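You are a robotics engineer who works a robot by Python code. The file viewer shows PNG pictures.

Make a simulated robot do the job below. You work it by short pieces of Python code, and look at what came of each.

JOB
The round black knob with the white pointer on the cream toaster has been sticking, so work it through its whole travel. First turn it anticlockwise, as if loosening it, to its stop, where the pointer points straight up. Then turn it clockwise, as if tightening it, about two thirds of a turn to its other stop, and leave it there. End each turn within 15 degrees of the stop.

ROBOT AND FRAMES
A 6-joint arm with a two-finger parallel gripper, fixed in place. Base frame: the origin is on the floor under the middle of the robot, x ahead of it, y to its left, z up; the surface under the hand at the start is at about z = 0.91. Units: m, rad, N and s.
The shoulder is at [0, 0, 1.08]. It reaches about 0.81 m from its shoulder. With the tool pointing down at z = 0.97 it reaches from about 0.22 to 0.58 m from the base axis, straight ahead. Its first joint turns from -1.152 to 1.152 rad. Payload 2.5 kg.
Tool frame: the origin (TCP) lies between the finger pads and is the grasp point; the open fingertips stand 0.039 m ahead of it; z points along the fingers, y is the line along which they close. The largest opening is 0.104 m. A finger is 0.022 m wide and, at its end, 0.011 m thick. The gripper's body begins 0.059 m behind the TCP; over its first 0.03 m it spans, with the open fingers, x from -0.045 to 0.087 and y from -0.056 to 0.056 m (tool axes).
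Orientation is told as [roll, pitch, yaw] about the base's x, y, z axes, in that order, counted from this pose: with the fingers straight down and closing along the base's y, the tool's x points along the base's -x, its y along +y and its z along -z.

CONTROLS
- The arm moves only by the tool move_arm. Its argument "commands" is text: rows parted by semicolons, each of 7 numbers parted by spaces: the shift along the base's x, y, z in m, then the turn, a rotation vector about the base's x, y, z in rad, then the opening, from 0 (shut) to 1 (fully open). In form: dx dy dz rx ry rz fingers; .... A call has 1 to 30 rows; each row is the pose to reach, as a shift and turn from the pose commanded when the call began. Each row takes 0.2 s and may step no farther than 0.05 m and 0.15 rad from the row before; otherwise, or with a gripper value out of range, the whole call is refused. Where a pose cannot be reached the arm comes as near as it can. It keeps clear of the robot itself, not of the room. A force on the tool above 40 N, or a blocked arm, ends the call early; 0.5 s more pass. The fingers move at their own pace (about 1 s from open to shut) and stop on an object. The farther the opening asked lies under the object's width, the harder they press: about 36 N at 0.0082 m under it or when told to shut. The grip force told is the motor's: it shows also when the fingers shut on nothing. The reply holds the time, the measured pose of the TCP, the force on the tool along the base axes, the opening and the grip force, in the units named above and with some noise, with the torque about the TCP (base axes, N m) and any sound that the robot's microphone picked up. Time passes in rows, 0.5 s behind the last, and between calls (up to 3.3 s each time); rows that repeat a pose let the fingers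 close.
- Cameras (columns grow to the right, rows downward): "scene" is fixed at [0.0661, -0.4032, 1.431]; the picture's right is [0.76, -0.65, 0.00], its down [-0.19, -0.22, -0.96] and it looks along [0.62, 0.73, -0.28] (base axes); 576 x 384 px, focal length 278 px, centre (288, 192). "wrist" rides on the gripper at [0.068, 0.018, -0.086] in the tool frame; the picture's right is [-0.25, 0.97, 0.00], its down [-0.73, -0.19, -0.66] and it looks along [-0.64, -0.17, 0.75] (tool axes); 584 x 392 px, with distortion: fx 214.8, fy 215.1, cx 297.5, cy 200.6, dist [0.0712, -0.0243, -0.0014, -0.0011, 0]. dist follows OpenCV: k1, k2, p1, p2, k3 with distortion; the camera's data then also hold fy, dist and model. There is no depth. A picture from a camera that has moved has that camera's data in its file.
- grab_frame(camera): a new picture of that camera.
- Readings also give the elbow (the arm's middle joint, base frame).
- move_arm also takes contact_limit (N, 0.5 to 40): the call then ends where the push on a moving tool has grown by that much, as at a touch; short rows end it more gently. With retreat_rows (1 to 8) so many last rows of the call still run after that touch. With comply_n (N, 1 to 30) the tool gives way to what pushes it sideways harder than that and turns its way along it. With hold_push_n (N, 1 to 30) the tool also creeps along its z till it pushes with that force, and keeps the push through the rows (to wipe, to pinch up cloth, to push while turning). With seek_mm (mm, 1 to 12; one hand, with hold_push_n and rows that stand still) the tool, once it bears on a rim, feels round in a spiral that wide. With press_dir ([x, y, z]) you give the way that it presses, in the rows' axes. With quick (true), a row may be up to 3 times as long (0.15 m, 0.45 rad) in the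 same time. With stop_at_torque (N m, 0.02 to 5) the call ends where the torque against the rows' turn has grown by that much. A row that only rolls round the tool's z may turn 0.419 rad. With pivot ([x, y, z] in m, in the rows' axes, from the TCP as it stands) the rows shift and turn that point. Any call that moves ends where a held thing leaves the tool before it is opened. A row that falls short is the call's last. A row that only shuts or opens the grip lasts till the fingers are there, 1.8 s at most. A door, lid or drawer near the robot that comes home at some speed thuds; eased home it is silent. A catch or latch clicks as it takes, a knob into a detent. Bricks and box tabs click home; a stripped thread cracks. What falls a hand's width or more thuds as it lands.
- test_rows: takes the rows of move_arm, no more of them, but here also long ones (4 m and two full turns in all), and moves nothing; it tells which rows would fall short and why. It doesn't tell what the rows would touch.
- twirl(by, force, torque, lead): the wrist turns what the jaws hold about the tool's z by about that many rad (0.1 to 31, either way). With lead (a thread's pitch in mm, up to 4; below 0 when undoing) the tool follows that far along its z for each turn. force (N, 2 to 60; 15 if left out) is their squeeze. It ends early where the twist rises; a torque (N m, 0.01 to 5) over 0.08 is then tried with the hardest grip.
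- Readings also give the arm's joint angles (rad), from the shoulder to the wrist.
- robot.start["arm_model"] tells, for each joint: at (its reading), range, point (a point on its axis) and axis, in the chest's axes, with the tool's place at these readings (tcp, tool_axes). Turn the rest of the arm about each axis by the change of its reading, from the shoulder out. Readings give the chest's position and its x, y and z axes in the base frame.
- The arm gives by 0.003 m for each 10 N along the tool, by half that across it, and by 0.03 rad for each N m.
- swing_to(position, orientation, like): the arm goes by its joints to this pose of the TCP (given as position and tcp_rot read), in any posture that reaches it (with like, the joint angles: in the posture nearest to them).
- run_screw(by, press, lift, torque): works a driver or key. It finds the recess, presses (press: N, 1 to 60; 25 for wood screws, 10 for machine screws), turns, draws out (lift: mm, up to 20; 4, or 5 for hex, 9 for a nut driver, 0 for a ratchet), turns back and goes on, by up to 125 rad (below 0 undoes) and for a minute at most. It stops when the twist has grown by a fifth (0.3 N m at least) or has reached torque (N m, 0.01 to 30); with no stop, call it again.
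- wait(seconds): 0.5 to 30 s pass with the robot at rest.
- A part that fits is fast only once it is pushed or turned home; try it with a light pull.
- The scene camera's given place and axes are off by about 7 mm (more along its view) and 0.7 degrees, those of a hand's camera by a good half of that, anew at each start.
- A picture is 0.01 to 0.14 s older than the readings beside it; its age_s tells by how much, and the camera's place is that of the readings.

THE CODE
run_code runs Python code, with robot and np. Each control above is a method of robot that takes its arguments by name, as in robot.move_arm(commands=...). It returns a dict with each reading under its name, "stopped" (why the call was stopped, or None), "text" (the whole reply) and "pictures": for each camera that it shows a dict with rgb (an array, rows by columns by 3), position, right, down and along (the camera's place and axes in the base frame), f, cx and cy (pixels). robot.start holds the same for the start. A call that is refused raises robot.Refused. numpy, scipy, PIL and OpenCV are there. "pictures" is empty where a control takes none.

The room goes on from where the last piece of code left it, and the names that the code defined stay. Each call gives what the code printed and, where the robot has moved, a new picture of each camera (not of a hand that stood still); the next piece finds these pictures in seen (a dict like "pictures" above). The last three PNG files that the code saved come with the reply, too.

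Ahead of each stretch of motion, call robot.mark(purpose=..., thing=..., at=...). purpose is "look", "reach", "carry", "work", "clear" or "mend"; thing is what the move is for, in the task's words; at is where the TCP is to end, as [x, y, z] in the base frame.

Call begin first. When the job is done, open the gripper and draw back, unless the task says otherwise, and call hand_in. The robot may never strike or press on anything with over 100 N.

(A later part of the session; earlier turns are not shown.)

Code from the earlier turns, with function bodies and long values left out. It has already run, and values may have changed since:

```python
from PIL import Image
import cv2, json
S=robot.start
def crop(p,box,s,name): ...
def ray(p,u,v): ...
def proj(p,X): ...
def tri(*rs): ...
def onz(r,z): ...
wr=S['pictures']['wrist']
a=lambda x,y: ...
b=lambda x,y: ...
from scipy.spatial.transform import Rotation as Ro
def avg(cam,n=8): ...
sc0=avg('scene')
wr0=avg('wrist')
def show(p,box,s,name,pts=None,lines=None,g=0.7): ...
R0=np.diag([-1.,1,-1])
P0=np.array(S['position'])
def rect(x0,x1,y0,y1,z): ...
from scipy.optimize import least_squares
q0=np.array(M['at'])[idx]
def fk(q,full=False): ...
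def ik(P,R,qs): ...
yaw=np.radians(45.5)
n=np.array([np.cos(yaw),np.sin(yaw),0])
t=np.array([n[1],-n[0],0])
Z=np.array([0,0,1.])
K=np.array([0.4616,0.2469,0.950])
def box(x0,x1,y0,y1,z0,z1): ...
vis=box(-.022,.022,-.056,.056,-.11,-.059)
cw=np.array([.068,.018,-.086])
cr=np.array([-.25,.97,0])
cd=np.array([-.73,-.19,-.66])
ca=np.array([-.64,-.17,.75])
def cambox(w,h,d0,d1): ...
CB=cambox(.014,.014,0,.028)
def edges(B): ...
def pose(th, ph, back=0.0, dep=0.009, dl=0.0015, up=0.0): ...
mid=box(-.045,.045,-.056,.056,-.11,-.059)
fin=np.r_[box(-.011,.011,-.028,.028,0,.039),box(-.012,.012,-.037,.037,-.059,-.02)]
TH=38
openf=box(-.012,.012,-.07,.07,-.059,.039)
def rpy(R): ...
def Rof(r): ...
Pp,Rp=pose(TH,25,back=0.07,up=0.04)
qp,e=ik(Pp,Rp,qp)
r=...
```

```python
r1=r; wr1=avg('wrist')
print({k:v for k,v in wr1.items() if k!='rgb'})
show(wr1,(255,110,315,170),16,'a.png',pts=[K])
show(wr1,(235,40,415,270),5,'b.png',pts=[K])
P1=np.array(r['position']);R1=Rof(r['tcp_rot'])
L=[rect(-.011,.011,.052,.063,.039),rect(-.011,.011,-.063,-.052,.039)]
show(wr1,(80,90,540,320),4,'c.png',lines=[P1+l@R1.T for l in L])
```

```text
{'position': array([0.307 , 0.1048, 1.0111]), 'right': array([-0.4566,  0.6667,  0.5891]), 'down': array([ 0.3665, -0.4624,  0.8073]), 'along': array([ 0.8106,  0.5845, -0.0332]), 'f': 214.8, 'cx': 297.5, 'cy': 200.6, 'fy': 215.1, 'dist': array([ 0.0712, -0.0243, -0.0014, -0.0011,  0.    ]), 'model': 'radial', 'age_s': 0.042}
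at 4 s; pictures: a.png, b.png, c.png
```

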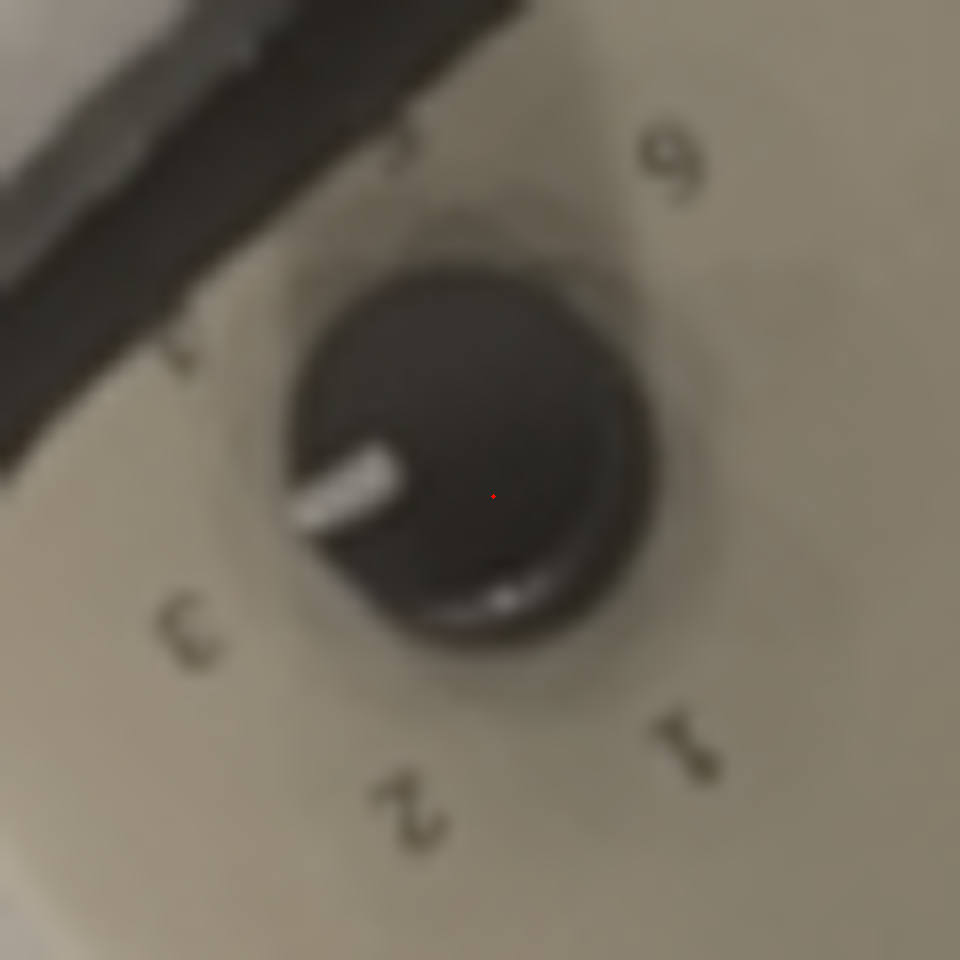

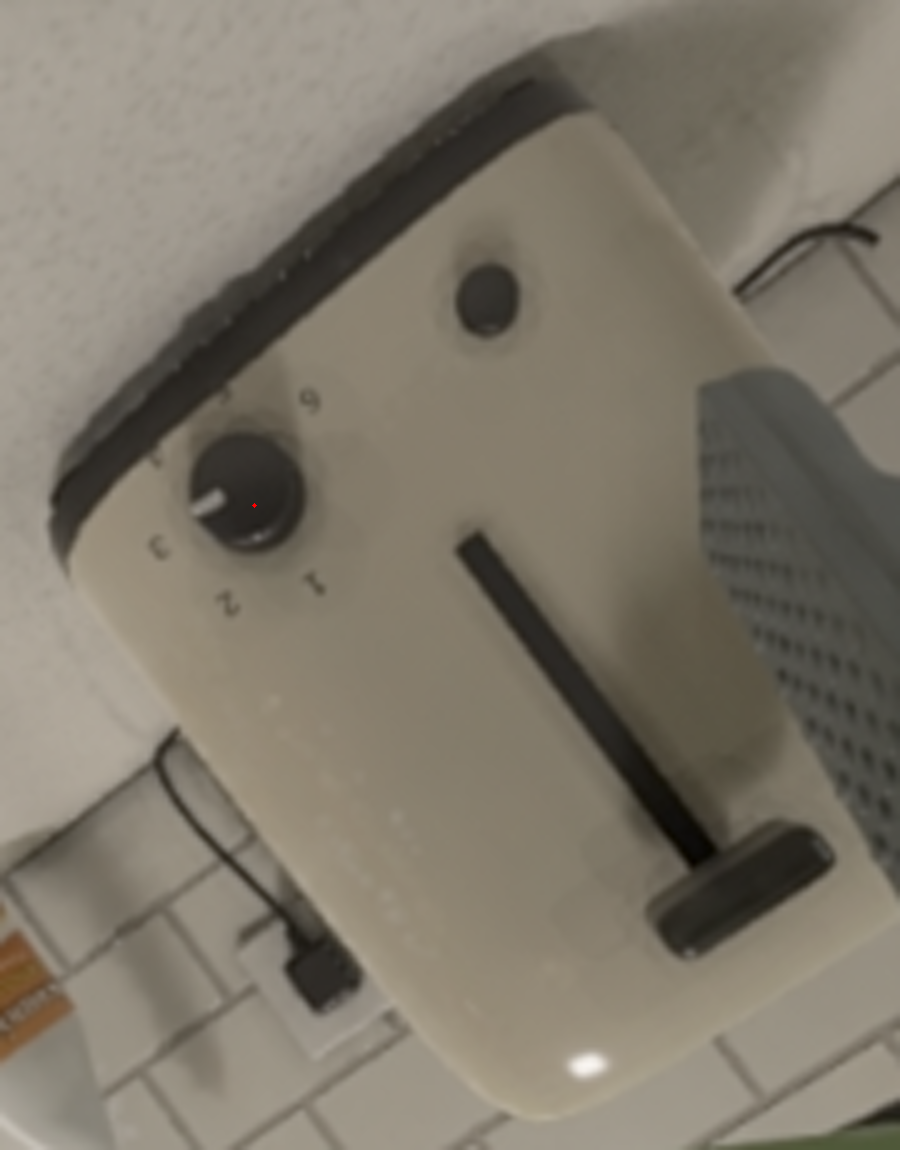

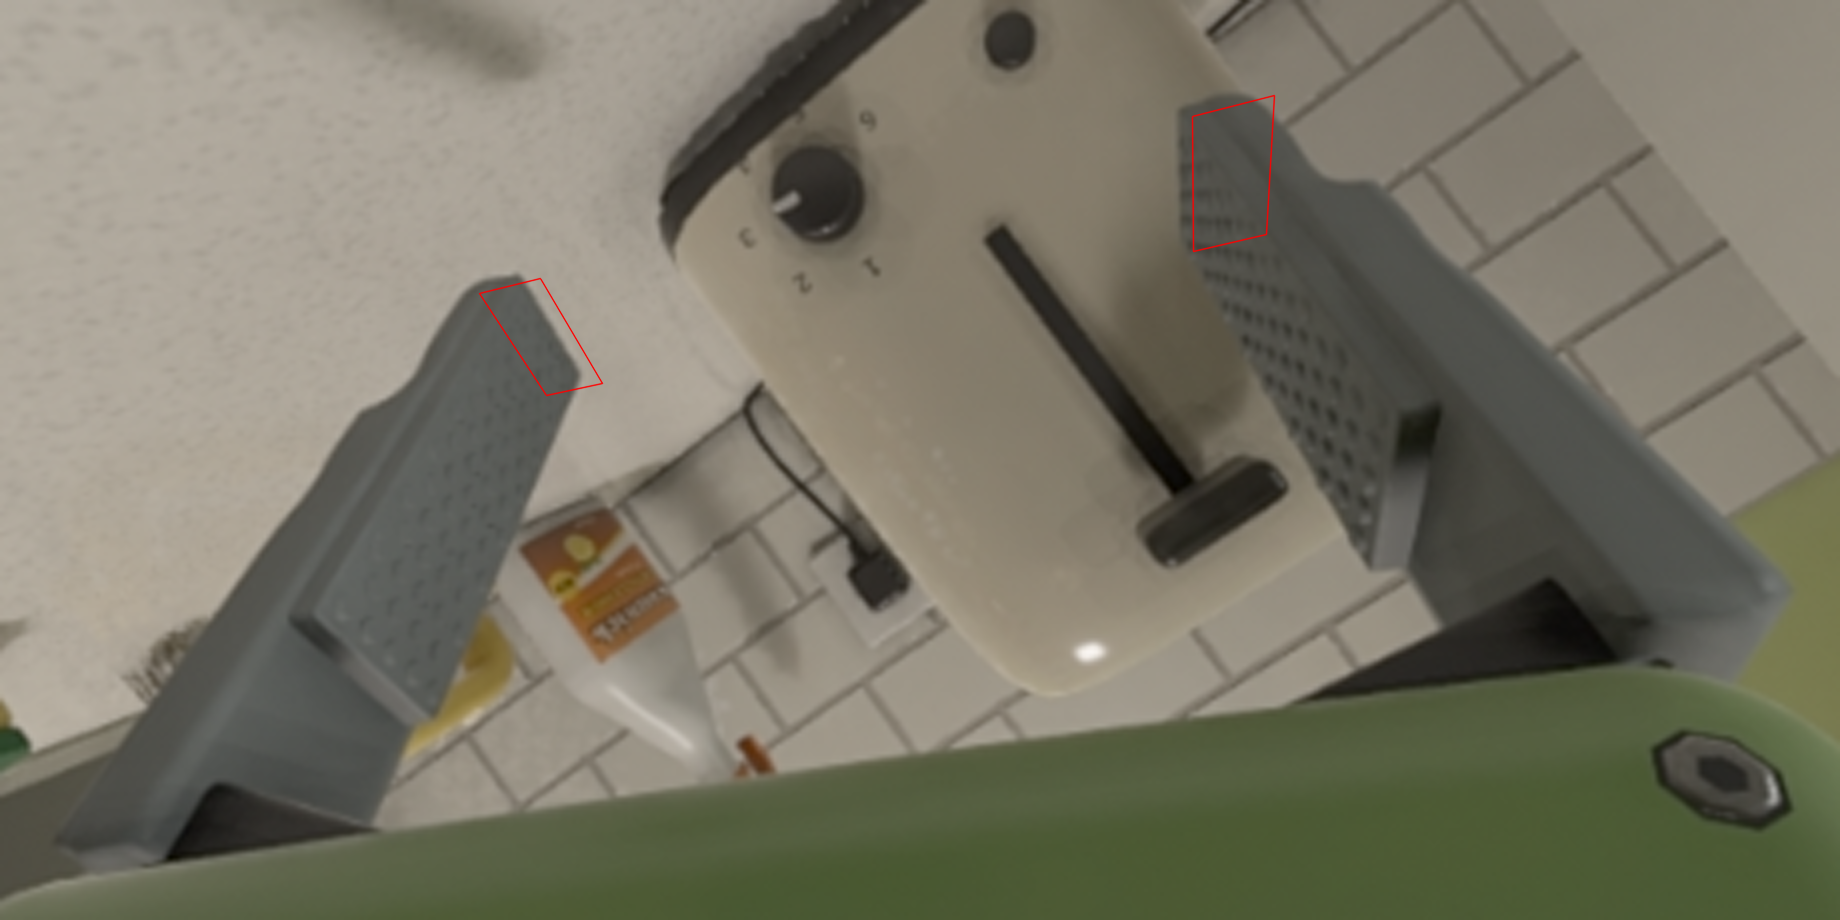

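```python
def px(box0,s,x,y): return np.array([box0[0]+x/s-.5,box0[1]+y/s-.5])
def tool_cam(p,P,R): return R.T@(p['position']-P), R.T@np.stack([p['right'],p['down'],p['along']],1)
ct,cR=tool_cam(wr1,P1,R1); print(ct,cR, tool_cam(wr0,P0,Rof(S['tcp_rot'])))
def corr(p,dx,dr):
    C=np.stack([p['right'],p['down'],p['along']],1); C2=C@Ro.from_rotvec(dr).as_matrix()
    o=dict(p);o['position']=p['position']+C@dx;o['right'],o['down'],o['along']=C2.T;return o
cams={'s':sc0,'0':wr0,'1':wr1}
obs=[]
for nm,xy in {'1':(688,745),'2':(410,812),'3':(190,632),'6':(672,162)}.items(): obs.append(('1',nm,px((255,110),16,*xy),.3))
for nm,xy in {'1':(620,667),'2':(335,880),'3':(163,857),'6':(718,178)}.items(): obs.append(('0',nm,px((392,72),22,*xy),.4))
for nm,xy in {'1':(493,265),'2':(665,343),'3':(720,505),'6':(308,522)}.items(): obs.append(('s',nm,px((232,256),30,*xy),.4))
obs+=[('1','sa',px((235,40),5,456,546),.4),('1','sb',px((235,40),5,479,530),.4),('0','sa',px((370,0),5,372,421),.4),('0','sb',px((370,0),5,398,394),.4),
      ('1','btn',px((235,40),5,486,297),.6),('0','btn',px((370,0),5,419,241),.8),('s','btn',px((200,190),9,268,730),.5),('s','sm',px((232,256),30,205,165),.5)]
fobs=[((1,-.052),px((80,90),4,520,275)),((-1,-.052),px((80,90),4,581,374)),((1,.052),px((80,90),4,1178,108)),((-1,.052),px((80,90),4,1182,240))]
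# base-strip edge points (horizontal line on the face)
lobs=[('1',px((235,40),5,*q)) for q in [(250,362),(330,296),(410,232),(480,178)]]
def frame(x):
    nn=np.array([np.cos(x[15]),np.sin(x[15]),0]);return x[12:15],nn,np.array([nn[1],-nn[0],0])
def feat(x,nm):
    C,nn,tt=frame(x)
    if nm in '123456':
        a=np.radians(x[17])*(int(nm)-1);return C+x[16]*(np.sin(a)*tt+np.cos(a)*Z)
    if nm=='sa':return C+tt*(x[18]+x[19])+Z*x[20]
    if nm=='sb':return C+tt*(x[18]-x[19])+Z*x[20]
    if nm=='sm':return C+tt*x[18]+Z*x[20]
    if nm=='btn':return C+tt*x[21]+Z*x[22]-nn*x[23]
def cam(x,k): return corr(cams[k],x[6:9],x[9:12]) if k=='s' else corr(cams[k],x[0:3],x[3:6])
def res(x):
    o=list(x[0:3]/.0025)+list(x[3:6]/.005)+list(x[6:9]/.006)+list(x[9:12]/.009)
    for k,nm,uv,sg in obs:o+=list((proj(cam(x,k),feat(x,nm))[0]-uv)/sg)
    for (sx,y),uv in fobs:o+=list((proj(cam(x,'1'),P1+R1@np.array([sx*x[24],y,x[25]]))[0]-uv)/.6)
    o+=[(x[24]-.0105)/.001,(x[25]-.039)/.0007,(x[23]-.003)/.002]
    return np.array(o)
x0=np.r_[np.zeros(12),K+n*.011,yaw,.019,48,-.031,.002,.035,-.06,0,.003,.0105,.039]
s=least_squares(res,x0,x_scale='jac');x=s.x
sd=np.sqrt(np.diag(np.linalg.inv(s.jac.T@s.jac)))
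print(x,sd,s.cost,np.degrees(x[15]),np.degrees(sd[15]));print(np.round(s.fun,1))
def rectify(p,C,nn,tt,half=.035,N=800):
    g=np.linspace(-half,half,N);U,V=np.meshgrid(g,-g)
    X=C+U[...,None]*tt+V[...,None]*Z
    uv=proj(p,X.reshape(-1,3)).reshape(N,N,2).astype(np.float32)
    im=cv2.remap(np.clip(255*(p['rgb']/255.)**.7,0,255).astype(np.uint8),uv[...,0],uv[...,1],cv2.INTER_CUBIC)
    return im
C,n_,t_=frame(x)
def cyl(C,nn,tt,rad,d):
    a=np.linspace(0,2*np.pi,60)[:,None];return C-nn*d+rad*(np.cos(a)*tt+np.sin(a)*Z)
Ls=[cyl(C,n_,t_,.011,0),cyl(C,n_,t_,.011,.012)]
show(cam(x,'1'),(255,110,315,170),16,'a.png',lines=Ls,pts=[feat(x,k) for k in '123456'])
show(cam(x,'0'),(392,72,436,120),22,'b.png',lines=Ls,pts=[feat(x,k) for k in '123456'])
Image.fromarray(rectify(cam(x,'1'),C,n_,t_,.1,1000)).save('c.png')
```

```text
[ 0.0685  0.019  -0.0868] [[-0.2526 -0.7286 -0.6366]
 [ 0.9676 -0.1915 -0.1648]
 [-0.0019 -0.6575  0.7533]] (array([ 0.0682,  0.018 , -0.0867]), array([[-0.2523, -0.7289, -0.6364],
       [ 0.9677, -0.19  , -0.166 ],
       [ 0.0001, -0.6577,  0.7532]]))
[ 0.0015  0.0015  0.0011  0.0005  0.007   0.0026 -0.0003  0.0001  0.0017
  0.0012  0.0008  0.002   0.4705  0.2582  0.9475  0.7774  0.0223 50.0258
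 -0.0299  0.003   0.0341 -0.0594 -0.0002  0.0029  0.0105  0.0383] [0.0006 0.0006 0.0006 0.0034 0.0035 0.0028 0.0048 0.0049 0.0056 0.0054
 0.0056 0.0079 0.0008 0.0009 0.0004 0.0137 0.0002 0.1638 0.0003 0.0002
 0.0004 0.0006 0.0008 0.0012 0.0002 0.0006] 8.38440461784718 44.54327061311062 0.7829123869764039
[ 0.6  0.6  0.4  0.1  1.4  0.5 -0.1  0.   0.3  0.1  0.1  0.2  0.1  0.6
 -0.3  0.  -0.9  0.2  0.1 -0.3  1.  -0.4  0.3 -0.1  0.9 -0.9 -0.3  0.9
  0.2  0.6 -0.3  0.4 -0.5 -0.1  0.2 -0.5 -0.2  0.7  0.5 -0.7  0.3 -0.5
 -0.7  0.3  0.7 -0.4 -0.4  0.8  0.4 -0.   0.1 -0.4  0.3 -0.6  0.6  0.3
  0.   0.4 -0.9 -0.3 -0.  -1.  -0.1]
at 4 s; pictures: a.png, b.png, c.png
```

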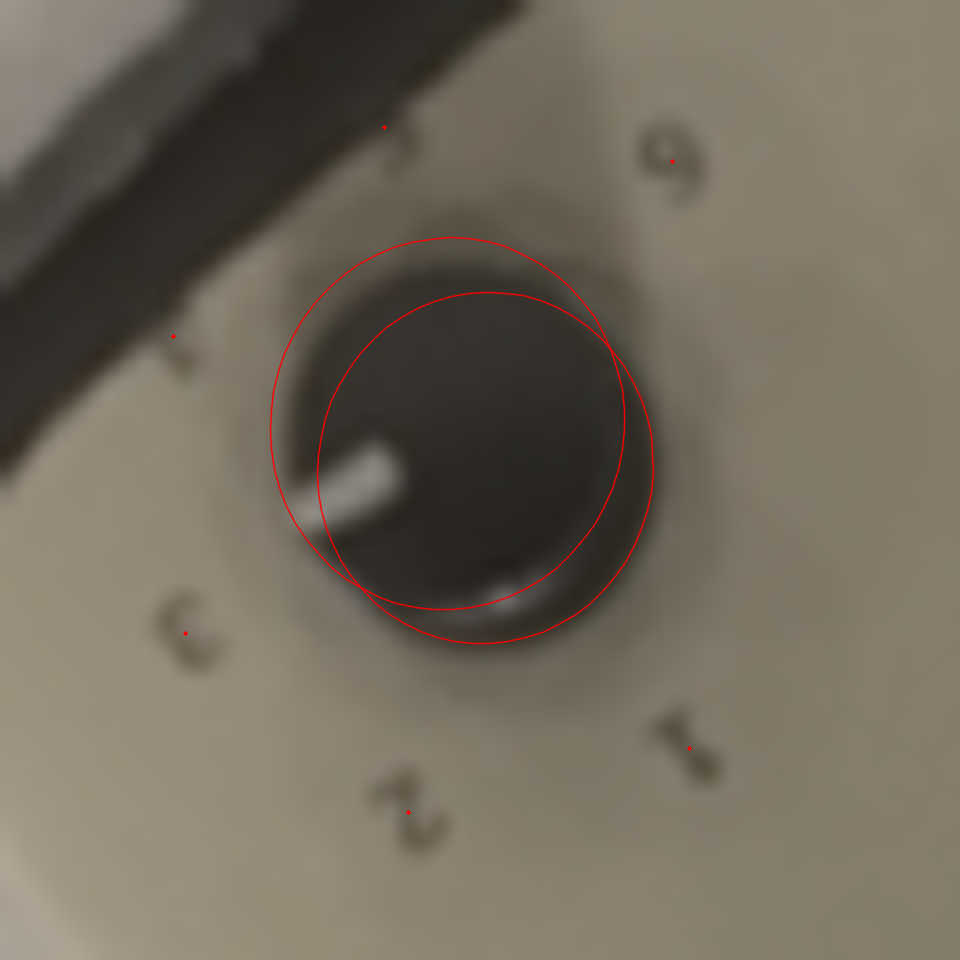

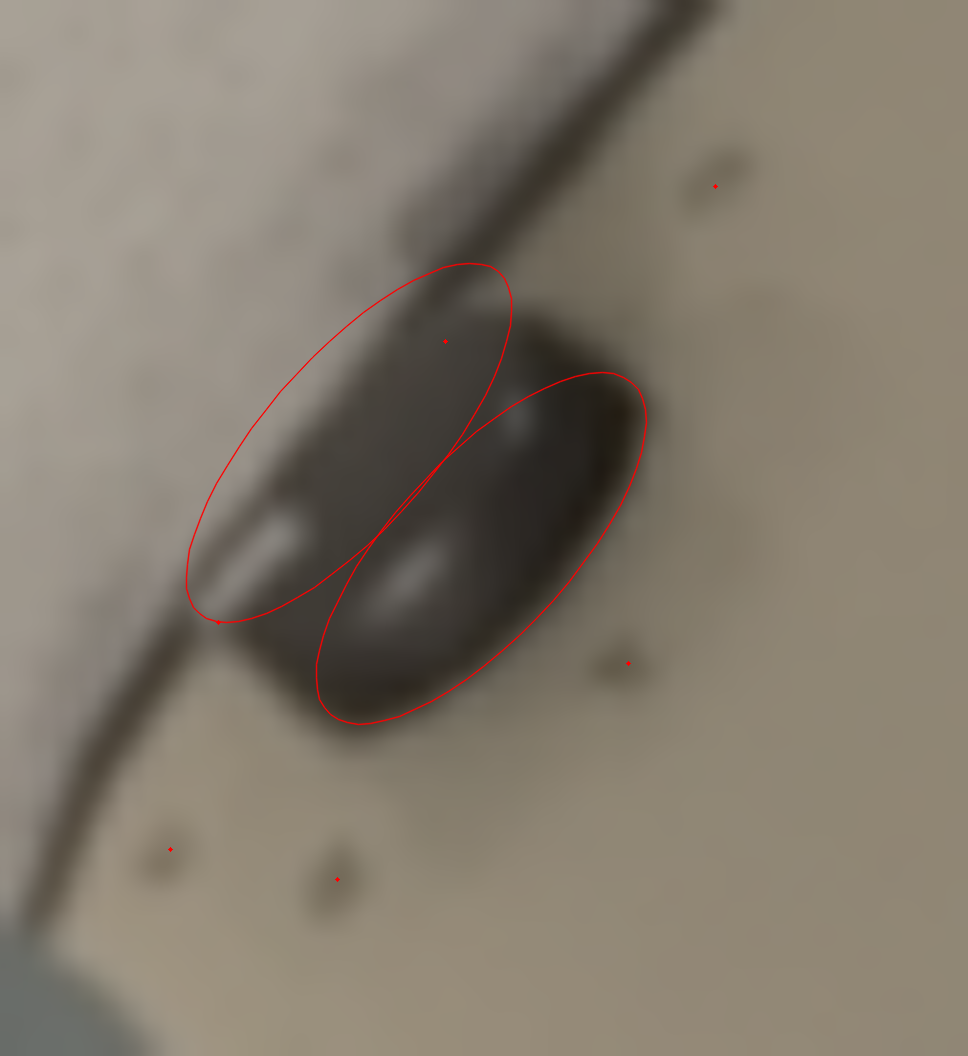

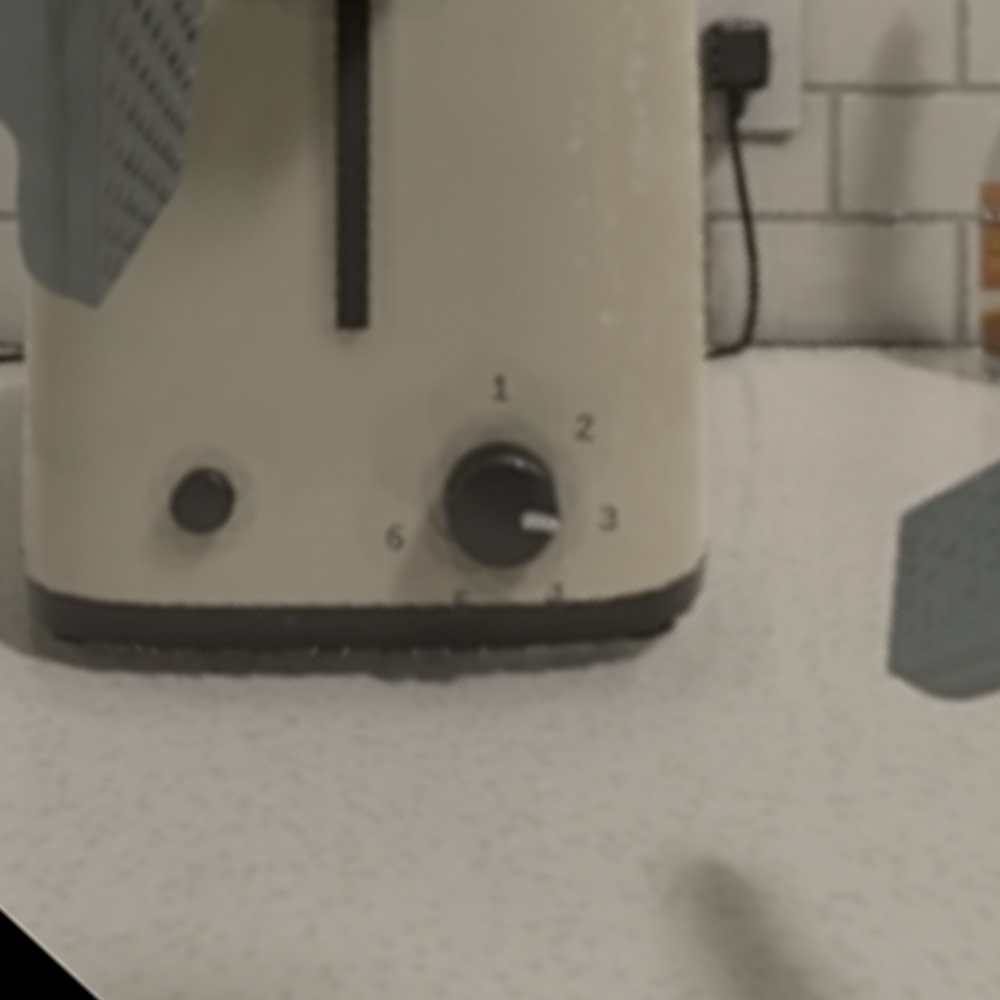

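```python
def planeimg(p,z,nr,tr,st=.0007):
    A,B=np.meshgrid(np.arange(*tr,st),np.arange(*nr,st))
    X=A[...,None]*t_+B[...,None]*n_+Z*z
    uv=proj(p,X.reshape(-1,3)).reshape(*A.shape,2).astype(np.float32)
    im=cv2.remap(p['rgb'].mean(2).astype(np.float32),uv[...,0],uv[...,1],cv2.INTER_CUBIC)
    return cv2.GaussianBlur(im,(0,0),1.5)-cv2.GaussianBlur(im,(0,0),5)
for z in np.arange(.904,.9181,.001):
    A=planeimg(cam(x,'0'),z,(.40,.47),(.12,.20));B=planeimg(cam(x,'1'),z,(.40,.47),(.12,.20))
    m=cv2.matchTemplate(A,B[8:-8,8:-8],cv2.TM_CCOEFF_NORMED);i=np.unravel_index(m.argmax(),m.shape)
    print(round(z,3),round(float(m[8,8]),2),round(float(m.max()),2),(int(i[0])-8,int(i[1])-8))
n,t=n_,t_; CF=C.copy(); K=CF-n*.0105
def pose(th,ph,gap=.002,dl=.0008,up=0.):
    th=np.radians(th);z=n*np.cos(th)-Z*np.sin(th);x=-(n*np.sin(th)+Z*np.cos(th));y=np.cross(z,x)
    Q=Ro.from_rotvec(n*np.radians(ph)).as_matrix();R=Q@np.stack([x,y,z],1)
    return CF-n*gap+Q@Z*dl+Z*up-R@np.array([-.0105,0,.0385]),R
Pc,Rc=Pp.copy(),Rp.copy()
def rows(ps,ops):
    return '; '.join(' '.join('%.5f'%v for v in np.r_[P-Pc,Ro.from_matrix(R@Rc.T).as_rotvec(),o/.104]) for (P,R),o in zip(ps,ops))
def go(ps,ops,**kw):
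    global Pc,Rc
    r=robot.move_arm(commands=rows(ps,ops),**kw)
    if not r['stopped']: Pc,Rc=ps[-1]
    print(r['text']);return r
def interp(A,B,ss):
    w=Ro.from_matrix(B[1]@A[1].T).as_rotvec()
    return [(A[0]+(B[0]-A[0])*s,Ro.from_rotvec(w*s).as_matrix()@A[1]) for s in ss]
def ease(N): u=np.arange(1,N+1)/N; return u*u*(3-2*u)
TH=42
G1=pose(TH,50,gap=.022,up=.003)
ps=interp((Pc,Rc),G1,ease(10));ops=[.034]*10
print(robot.test_rows(commands=rows(ps,ops))['text'])
for ph in(55,50,-50,-55,-58):
    P,R=pose(TH,ph);print(ph,[round(float((P+B@R.T)[:,2].min()-.91),4) for B in(mid,vis,CB,fin)])
```

```text
0.904 -0.04 0.13 (-8, -2)
0.905 -0.05 0.25 (-8, -1)
0.906 -0.07 0.31 (-8, -1)
0.907 -0.07 0.34 (-6, -1)
0.908 -0.03 0.36 (-5, -1)
0.909 0.08 0.36 (-4, 0)
0.91 0.25 0.38 (-2, 0)
0.911 0.37 0.37 (-1, 0)
0.912 0.34 0.38 (1, 0)
0.913 0.2 0.37 (3, 0)
0.914 0.07 0.35 (4, 1)
0.915 0.01 0.34 (6, 1)
0.916 0.0 0.31 (8, 1)
0.917 0.01 0.24 (8, 1)
0.918 0.02 0.15 (8, 2)
every row is in reach
55 [0.0059, 0.0157, 0.0487, 0.0057]
50 [0.0106, 0.0215, 0.049, 0.0061]
-50 [0.0106, 0.0215, 0.0175, 0.0061]
-55 [0.0059, 0.0157, 0.0144, 0.0057]
-58 [0.0032, 0.0122, 0.0126, 0.0056]
at 4 s; pictures: scene, wrist
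```

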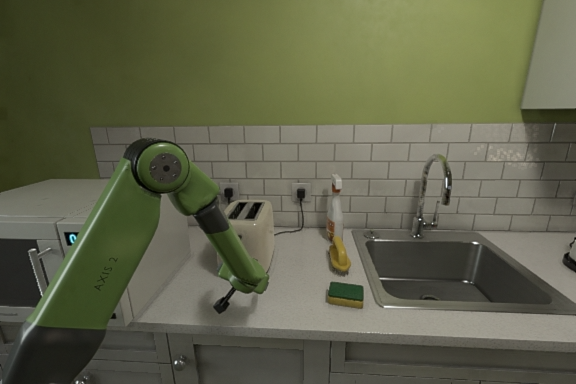

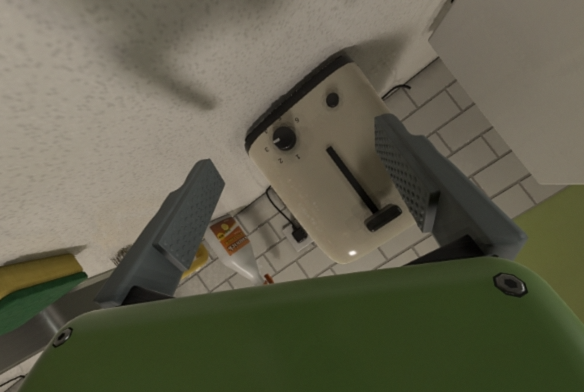

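```python
G1=pose(TH,50,gap=.020,up=.003)
ps=interp((Pc,Rc),G1,ease(12));ops=[.032]*12
robot.mark(purpose="reach",thing="round black knob on the toaster",at=[float(v) for v in pose(TH,50)[0]])
r2=go(ps,ops)
print(G1[0],rpy(G1[1]))
wr2=avg('wrist');cams['2']=wr2
P2=np.array(r2['position']);R2=Rof(r2['tcp_rot'])
Ls=[cyl(CF,n,t,.011,0),cyl(CF,n,t,.0098,.0105)]
h=r2['opening']/2
Lf=[P2+R2.dot(np.array([[-.0105,y,0],[-.0105,y,.0383],[.0105,y,.0383],[.0105,y,0]]).T).T for y in(-h,h)]
show(cam(x,'2'),(245,115,355,225),10,'a.png',lines=Ls+Lf,pts=[feat(x,k) for k in '123456'])
show(cam(x,'2'),(200,60,460,300),4,'b.png')
```

```text
time_s: 7.0
position: [0.4411, 0.2087, 0.9622]
tcp_rot: [1.063, -0.5, 0.07]
contact_force: [0.5, -0.3, -0.1]
torque: [-0.02, 0.0, 0.03]
opening: 0.0316
finger_force: 0.1
joint angles: [-0.058, 0.829, 0.0, 1.855, -1.21, -1.257, 1.871]
elbow: [0.2578, 0.0166, 1.2816]
joints allow a turn about the tool's z of: [1.047, -4.887]
chest position: [0.0011, -0.0007, 1.0799]
chest axes: [[1.0, 0.0, 0.0], [0.0, 1.0, 0.0], [0.0, 0.0, 1.0]]
[0.4409 0.2089 0.9626] [ 1.0592 -0.498   0.0725]
at 7 s; pictures: scene, wrist, a.png, b.png
```

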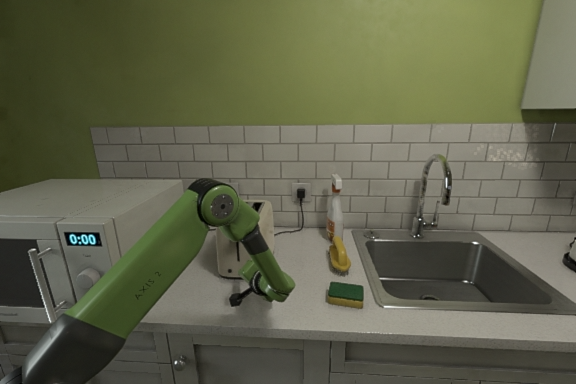

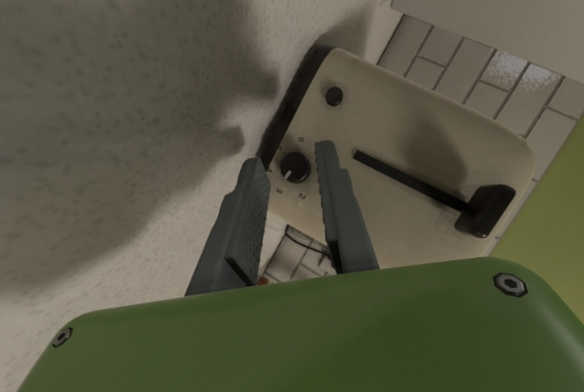

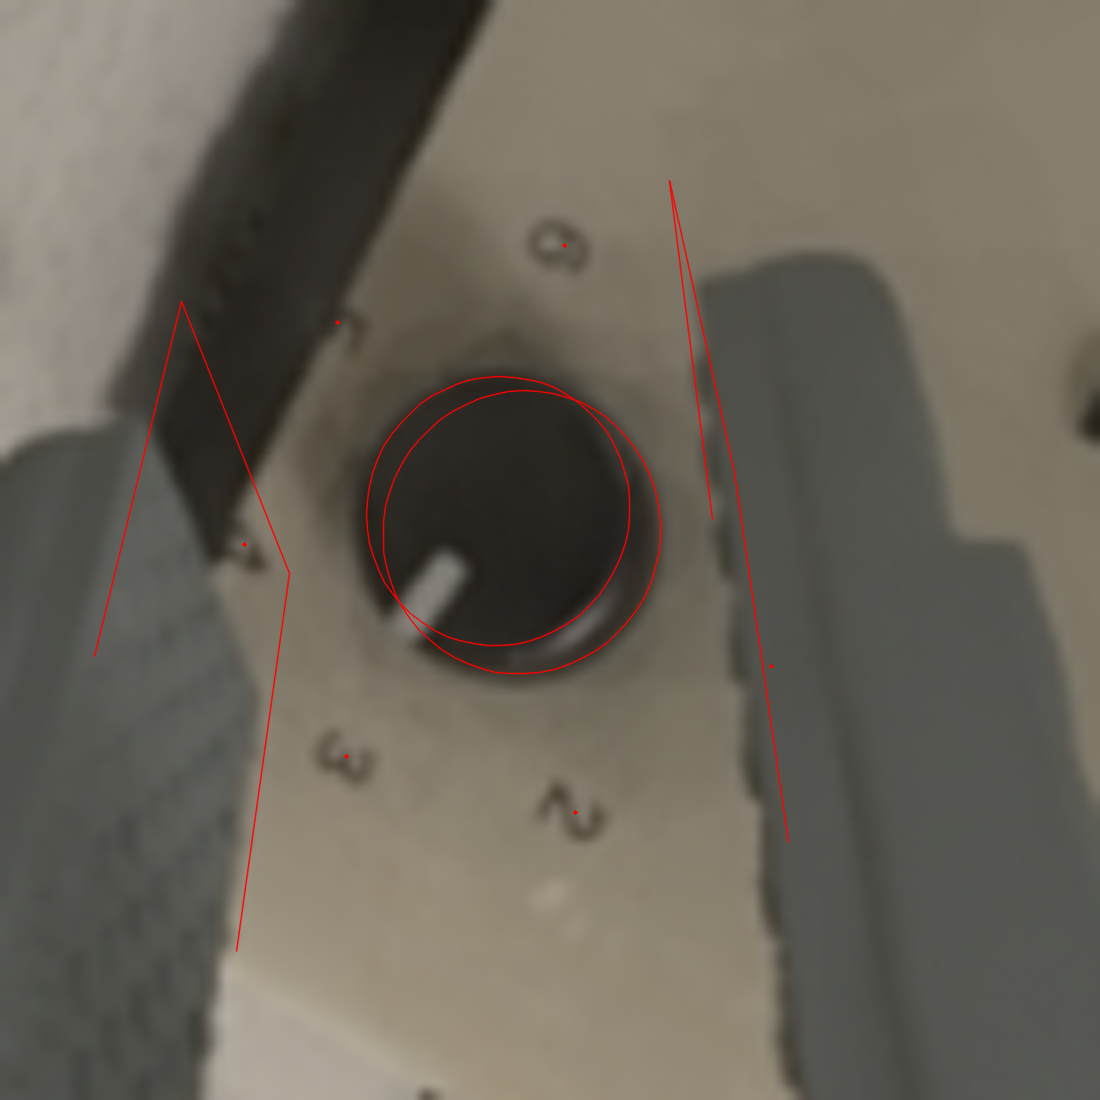

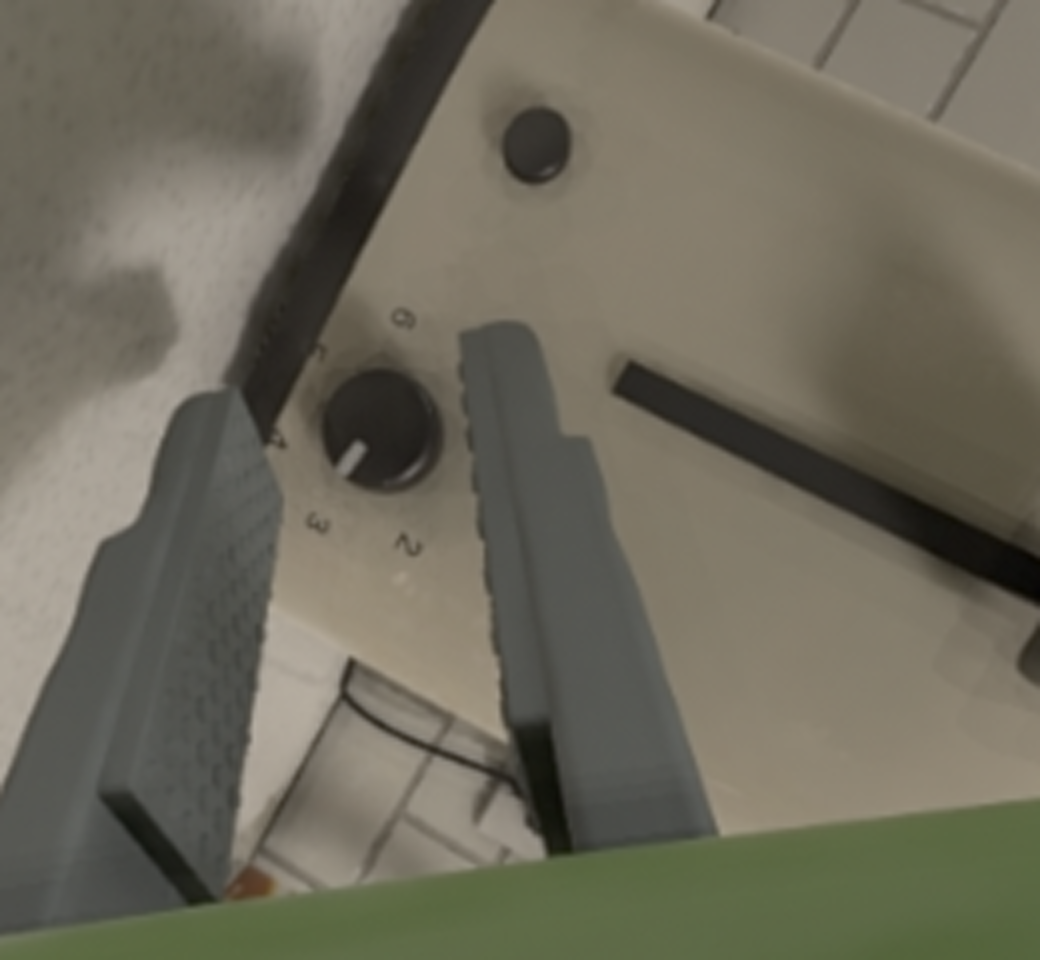

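```python
def tool_ray(k,P,R,uv):
    o,d=ray(cam(x,k),*uv);return R.T@(o-P),R.T@d
def at(r,ax,val): o,d=r;return o+d*(val-o[ax])/d[ax]
for nm,xy,sx in [('L+',(148,420),1),('L-',(257,695),-1),('R+',(697,281),1)]:
    rr=tool_ray('2',P2,R2,px((245,115),10,*xy));print(nm,at(rr,0,sx*.0105),at(rr,1,-.0158) if nm[0]=='L' else '')
for nm,xy,sx in [('pad rear L+',(131,792),1),('pad rear L-',(222,898),-1),('pad rear R+',(513,727),1)]:
    rr=tool_ray('2',P2,R2,px((200,60),4,*xy));print(nm,at(rr,0,sx*.0105))
print('open')
for nm,xy,sx in [('L+',(520,275),1),('L-',(581,374),-1),('R+',(1178,108),1),('R-',(1182,240),-1),('rear L+',(314,613),1),('rear L-',(433,714),-1),('rear R+',(1398,415),1),('rear R-',(1371,568),-1)]:
    rr=tool_ray('1',P1,R1,px((80,90),4,*xy));print(nm,at(rr,0,sx*.0105))
sc2=avg('scene')
show(sc2,(215,235,305,315),11,'a.png')
show(wr2,(170,130,400,310),6,'b.png',g=.55)
```

```text
L+ [ 0.0105 -0.0161  0.0236] [ 0.0109 -0.0158  0.0228]
L- [-0.0105 -0.0169  0.0245] [-0.0083 -0.0158  0.0213]
R+ [0.0105 0.0167 0.0244] 
pad rear L+ [ 0.0105 -0.0166 -0.045 ]
pad rear L- [-0.0105 -0.0168 -0.0438]
pad rear R+ [ 0.0105  0.0165 -0.045 ]
open
L+ [ 0.0105 -0.052   0.0378]
L- [-0.0105 -0.0524  0.0387]
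R+ [0.0105 0.0521 0.0386]
R- [-0.0105  0.0523  0.038 ]
rear L+ [ 0.0105 -0.0526 -0.0298]
rear L- [-0.0105 -0.0531 -0.0289]
rear R+ [ 0.0105  0.0514 -0.0307]
rear R- [-0.0105  0.0519 -0.0299]
at 7 s; pictures: a.png, b.png
```

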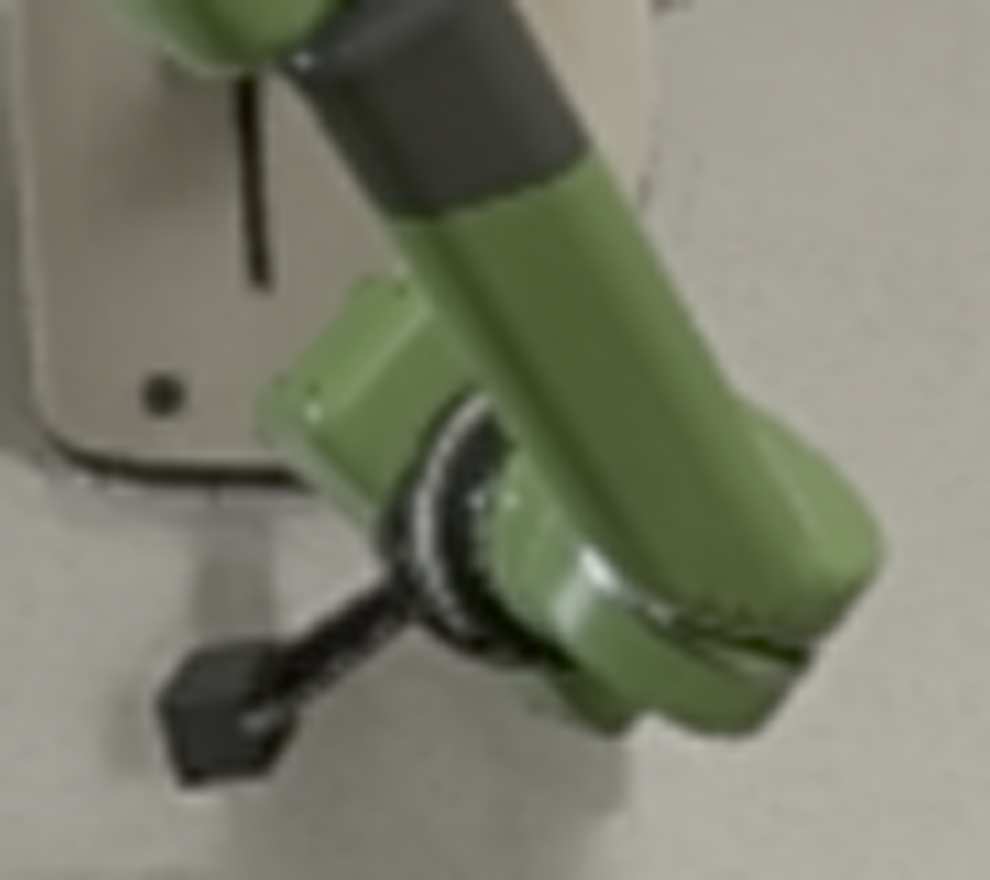

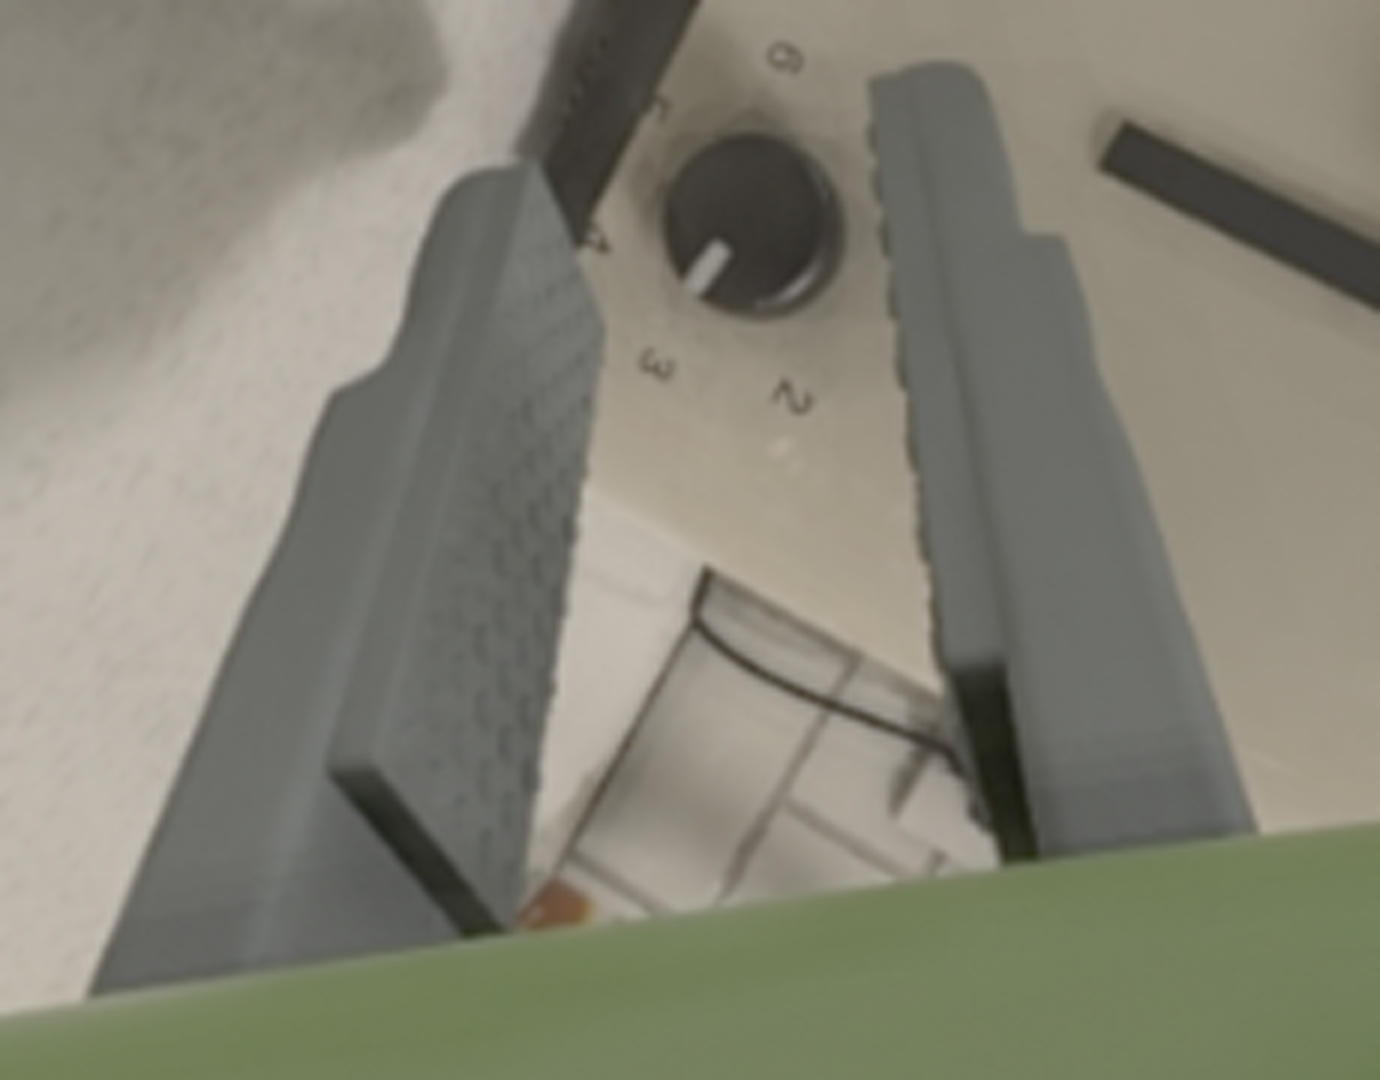

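```python
for nm,xy in {'2':(573,813),'3':(345,758),'6':(558,245)}.items(): obs.append(('2',nm,px((245,115),10,*xy),.25))
obs+=[('2','sa',px((200,60),4,612,389),.4),('2','sb',px((200,60),4,629,359),.4),('2','btn',px((200,60),4,535,143),.6)]
F=[('1',P1,R1,.104,sx,sy,rear,px((80,90),4,*xy)) for sx,sy,rear,xy in [(1,-1,0,(520,275)),(-1,-1,0,(581,374)),(1,1,0,(1178,108)),(-1,1,0,(1182,240)),(1,-1,1,(314,613)),(-1,-1,1,(433,714)),(1,1,1,(1398,415)),(-1,1,1,(1371,568))]]
F+=[('2',P2,R2,.0318,sx,sy,rear,px((170,130),6,*xy)) for sx,sy,rear,xy in [(1,-1,0,(538,160)),(-1,-1,0,(605,325)),(1,1,0,(868,78)),(1,-1,1,(377,766)),(1,1,1,(951,668))]]
def res(x):
    o=list(x[0:3]/.0025)+list(x[3:6]/.005)+list(x[6:9]/.006)+list(x[9:12]/.009)
    for k,nm,uv,sg in obs:o+=list((proj(cam(x,k),feat(x,nm))[0]-uv)/sg)
    for k,P,R,op,sx,sy,rear,uv in F:
        o+=list((proj(cam(x,k),P+R@np.array([sx*x[24],sy*(op/2+x[28]),x[25]-x[26]*(.052-op/2)-rear*x[27]]))[0]-uv)/(1. if rear else .6))
    o+=[(x[24]-.0105)/.001,(x[25]-.039)/.0007,(x[23]-.003)/.002,x[28]/.001]
    return np.array(o)
s=least_squares(res,np.r_[x[:26],.4,.068,.0005],x_scale='jac');x=s.x
sd=np.sqrt(np.diag(np.linalg.inv(s.jac.T@s.jac)))
print(x,sd,s.cost,np.degrees(x[15]));print(np.round(s.fun,1))
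CF,n,t=frame(x);CF=CF.copy();K=CF-n*.0105
def ztip(op): return x[25]-x[26]*(.052-op/2)
def pose(th,ph,op=.021,gap=.002,dl=.0003,up=0.):
    th=np.radians(th);z=n*np.cos(th)-Z*np.sin(th);xx=-(n*np.sin(th)+Z*np.cos(th));y=np.cross(z,xx)
    Q=Ro.from_rotvec(n*np.radians(ph)).as_matrix();R=Q@np.stack([xx,y,z],1)
    return CF-n*gap+Q@Z*dl+Z*up-R@np.array([-x[24],0,ztip(op)]),R
def fing(op): h=op/2;zt=ztip(op);return np.r_[box(-.011,.011,-h-.011,h+.011,zt-.02,zt),box(-.012,.012,-h-.016,h+.016,zt-.03,zt-.018),box(-.012,.012,-h-.02,h+.02,zt-.08,zt-.04)]
for th in(42,45,48):
    print(th);q=np.array([-.05,.85,1.85,-1.2,-1.25,1.87])
    for ph in(55,50,45,20,0,-8,-16,-24,-45,-50,-55):
        P,R=pose(th,ph);q,e=ik(P,R,q)
        print('  ',ph,[round(float((P+B@R.T)[:,2].min()-.9114),4) for B in(mid,vis,CB,fing(.03))],round(float(((CF-(P+mid@R.T))@n).min()),3),q)
Ls=[cyl(CF,n,t,.011,0),cyl(CF,n,t,.0102,.009)]
show(cam(x,'2'),(270,140,320,195),18,'a.png',lines=Ls,pts=[feat(x,k) for k in '123456'],g=.5)
show(cam(x,'0'),(392,72,436,120),22,'b.png',lines=Ls,pts=[feat(x,k) for k in '123456'],g=.5)
```

```text
[ 0.0021  0.0012 -0.0008 -0.0033  0.0039  0.0011 -0.0001 -0.0001  0.0011
  0.0012  0.0008  0.0015  0.4707  0.2581  0.9474  0.7763  0.0225 49.9084
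 -0.0302  0.0031  0.0343 -0.0596 -0.0003  0.0028  0.0105  0.0389  0.4031
  0.0696  0.001 ] [0.0003 0.0004 0.0007 0.002  0.0021 0.0017 0.0048 0.0049 0.0056 0.0054
 0.0056 0.0079 0.0006 0.0005 0.0002 0.0122 0.0001 0.0994 0.0002 0.0001
 0.0003 0.0005 0.0005 0.0011 0.0001 0.0006 0.0086 0.0004 0.0002] 11.696751930630997 44.47947390038144
[ 0.8  0.5 -0.3 -0.7  0.8  0.2 -0.  -0.   0.2  0.1  0.1  0.2  0.4  0.7
 -0.   0.1 -0.6  0.4 -0.1 -0.9  0.8 -0.2 -0.   0.1  0.6 -0.7 -0.4  0.6
  0.2  0.5 -0.2  0.3 -0.4 -0.1  0.2 -0.3 -0.3  0.7  0.6 -0.9  0.2 -0.3
 -0.6  0.3  0.4 -0.3 -0.3  0.8  0.3  0.  -0.1 -0.5 -0.2 -0.1 -0.1 -0.3
  0.3  0.4  0.2 -0.1 -0.1  0.2  0.1 -0.2  0.3 -0.8  0.2 -0.5  0.5  0.4
 -0.5 -1.1  0.9  0.4  0.4  1.4  0.7 -0.5  0.2  0.4 -1.1  0.4 -0.   0.4
 -0.2  1.  -0.2 -0.8 -1.1 -0.2 -0.  -0.1 -0.1  1. ]
42
   55 [-0.0022, 0.0076, 0.0407, 0.005] 0.039 [-0.107   0.9203  1.7386 -1.1669 -1.2974  1.9795]
   50 [0.0017, 0.0127, 0.0401, 0.0052] 0.039 [-0.1215  0.8867  1.7662 -1.1855 -1.2171  1.8945]
   45 [0.0059, 0.018, 0.0396, 0.0057] 0.039 [-0.1378  0.8542  1.7942 -1.1969 -1.1364  1.8065]
   20 [0.0294, 0.0455, 0.0365, 0.0113] 0.039 [-0.2487  0.7179  1.9326 -1.0926 -0.742   1.2684]
   0 [0.0494, 0.0665, 0.034, 0.0191] 0.039 [-0.3674  0.6566  2.0298 -0.6157 -0.5204  0.5464]
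   -8 [0.0415, 0.0584, 0.033, 0.0157] 0.039 [-0.4197  0.648   2.0623 -0.2921 -0.5043  0.171 ]
   -16 [0.0334, 0.0499, 0.029, 0.0126] 0.039 [-0.4731  0.6496  2.0899  0.0379 -0.5459 -0.1775]
   -24 [0.0255, 0.0411, 0.0237, 0.01] 0.039 [-0.526   0.6616  2.1121  0.3165 -0.6357 -0.4462]
   -45 [0.0059, 0.018, 0.0112, 0.0057] 0.039 [-0.6525  0.7408  2.1408  0.7917 -0.9897 -0.8156]
   -50 [0.0017, 0.0127, 0.0087, 0.0052] 0.039 [-0.6779  0.7687  2.1409  0.871  -1.0852 -0.8599]
   -55 [-0.0022, 0.0076, 0.0063, 0.005] 0.039 [-0.7009  0.7995  2.1383  0.943  -1.1824 -0.8945]
45
   55 [0.0007, 0.0101, 0.0447, 0.0054] 0.035 [-0.1048  0.9259  1.6887 -1.2472 -1.3042  2.0577]
   50 [0.005, 0.0154, 0.0447, 0.0057] 0.035 [-0.1198  0.8905  1.7182 -1.2731 -1.2197  1.9778]
   45 [0.0095, 0.021, 0.0446, 0.0062] 0.035 [-0.1368  0.8561  1.7479 -1.2926 -1.1343  1.8958]
   20 [0.0342, 0.0495, 0.0432, 0.0119] 0.035 [-0.2519  0.7113  1.8944 -1.2431 -0.7034  1.3991]
   0 [0.0545, 0.0707, 0.0411, 0.0198] 0.035 [-0.3758  0.6451  1.9968 -0.7613 -0.4272  0.652 ]
   -8 [0.0465, 0.0626, 0.04, 0.0164] 0.035 [-0.4305  0.6353  2.031  -0.3549 -0.395   0.1888]
   -16 [0.0383, 0.054, 0.0362, 0.0133] 0.035 [-0.4863  0.6363  2.0601  0.0692 -0.4379 -0.25  ]
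   -24 [0.0301, 0.045, 0.0312, 0.0107] 0.035 [-0.5418  0.6482  2.0834  0.3972 -0.5403 -0.5587]
   -45 [0.0095, 0.021, 0.0171, 0.0062] 0.035 [-0.6739  0.73    2.1136  0.8824 -0.9282 -0.913 ]
   -50 [0.005, 0.0154, 0.014, 0.0057] 0.035 [-0.7004  0.759   2.1137  0.9582 -1.0296 -0.9488]
   -55 [0.0007, 0.0101, 0.0111, 0.0054] 0.035 [-0.7243  0.791   2.111   1.0266 -1.1321 -0.9751]
48
   55 [0.0036, 0.0124, 0.0488, 0.0059] 0.031 [-0.104   0.9341  1.6363 -1.322  -1.3195  2.1377]
   50 [0.0082, 0.0181, 0.0492, 0.0062] 0.031 [-0.1194  0.8968  1.6674 -1.3556 -1.2315  2.0633]
   45 [0.013, 0.0239, 0.0496, 0.0067] 0.031 [-0.1369  0.8607  1.6989 -1.3836 -1.1423  1.9878]
   20 [0.0389, 0.0534, 0.0498, 0.0126] 0.031 [-0.2559  0.7079  1.8532 -1.4011 -0.6804  1.546 ]
   0 [0.0595, 0.0749, 0.0481, 0.0206] 0.031 [-0.3844  0.6372  1.9607 -0.9683 -0.3448  0.8244]
   -8 [0.0515, 0.0667, 0.047, 0.0171] 0.031 [-0.4412  0.6262  1.9965 -0.4484 -0.2873  0.238 ]
   -16 [0.0432, 0.058, 0.0427, 0.014] 0.031 [-0.4992  0.6265  2.027   0.1329 -0.3321 -0.3543]
   -24 [0.0347, 0.0488, 0.0374, 0.0114] 0.031 [-0.5567  0.6383  2.0513  0.5174 -0.4521 -0.7079]
   -45 [0.013, 0.0239, 0.0229, 0.0067] 0.031 [-0.6937  0.7221  2.0828  0.986  -0.8753 -1.0208]
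   -50 [0.0082, 0.0181, 0.0193, 0.0062] 0.031 [-0.721   0.752   2.0829  1.055  -0.982  -1.0453]
   -55 [0.0036, 0.0124, 0.0158, 0.0059] 0.031 [-0.7458  0.7852  2.0801  1.1174 -1.089  -1.0615]
at 7 s; pictures: a.png, b.png
```

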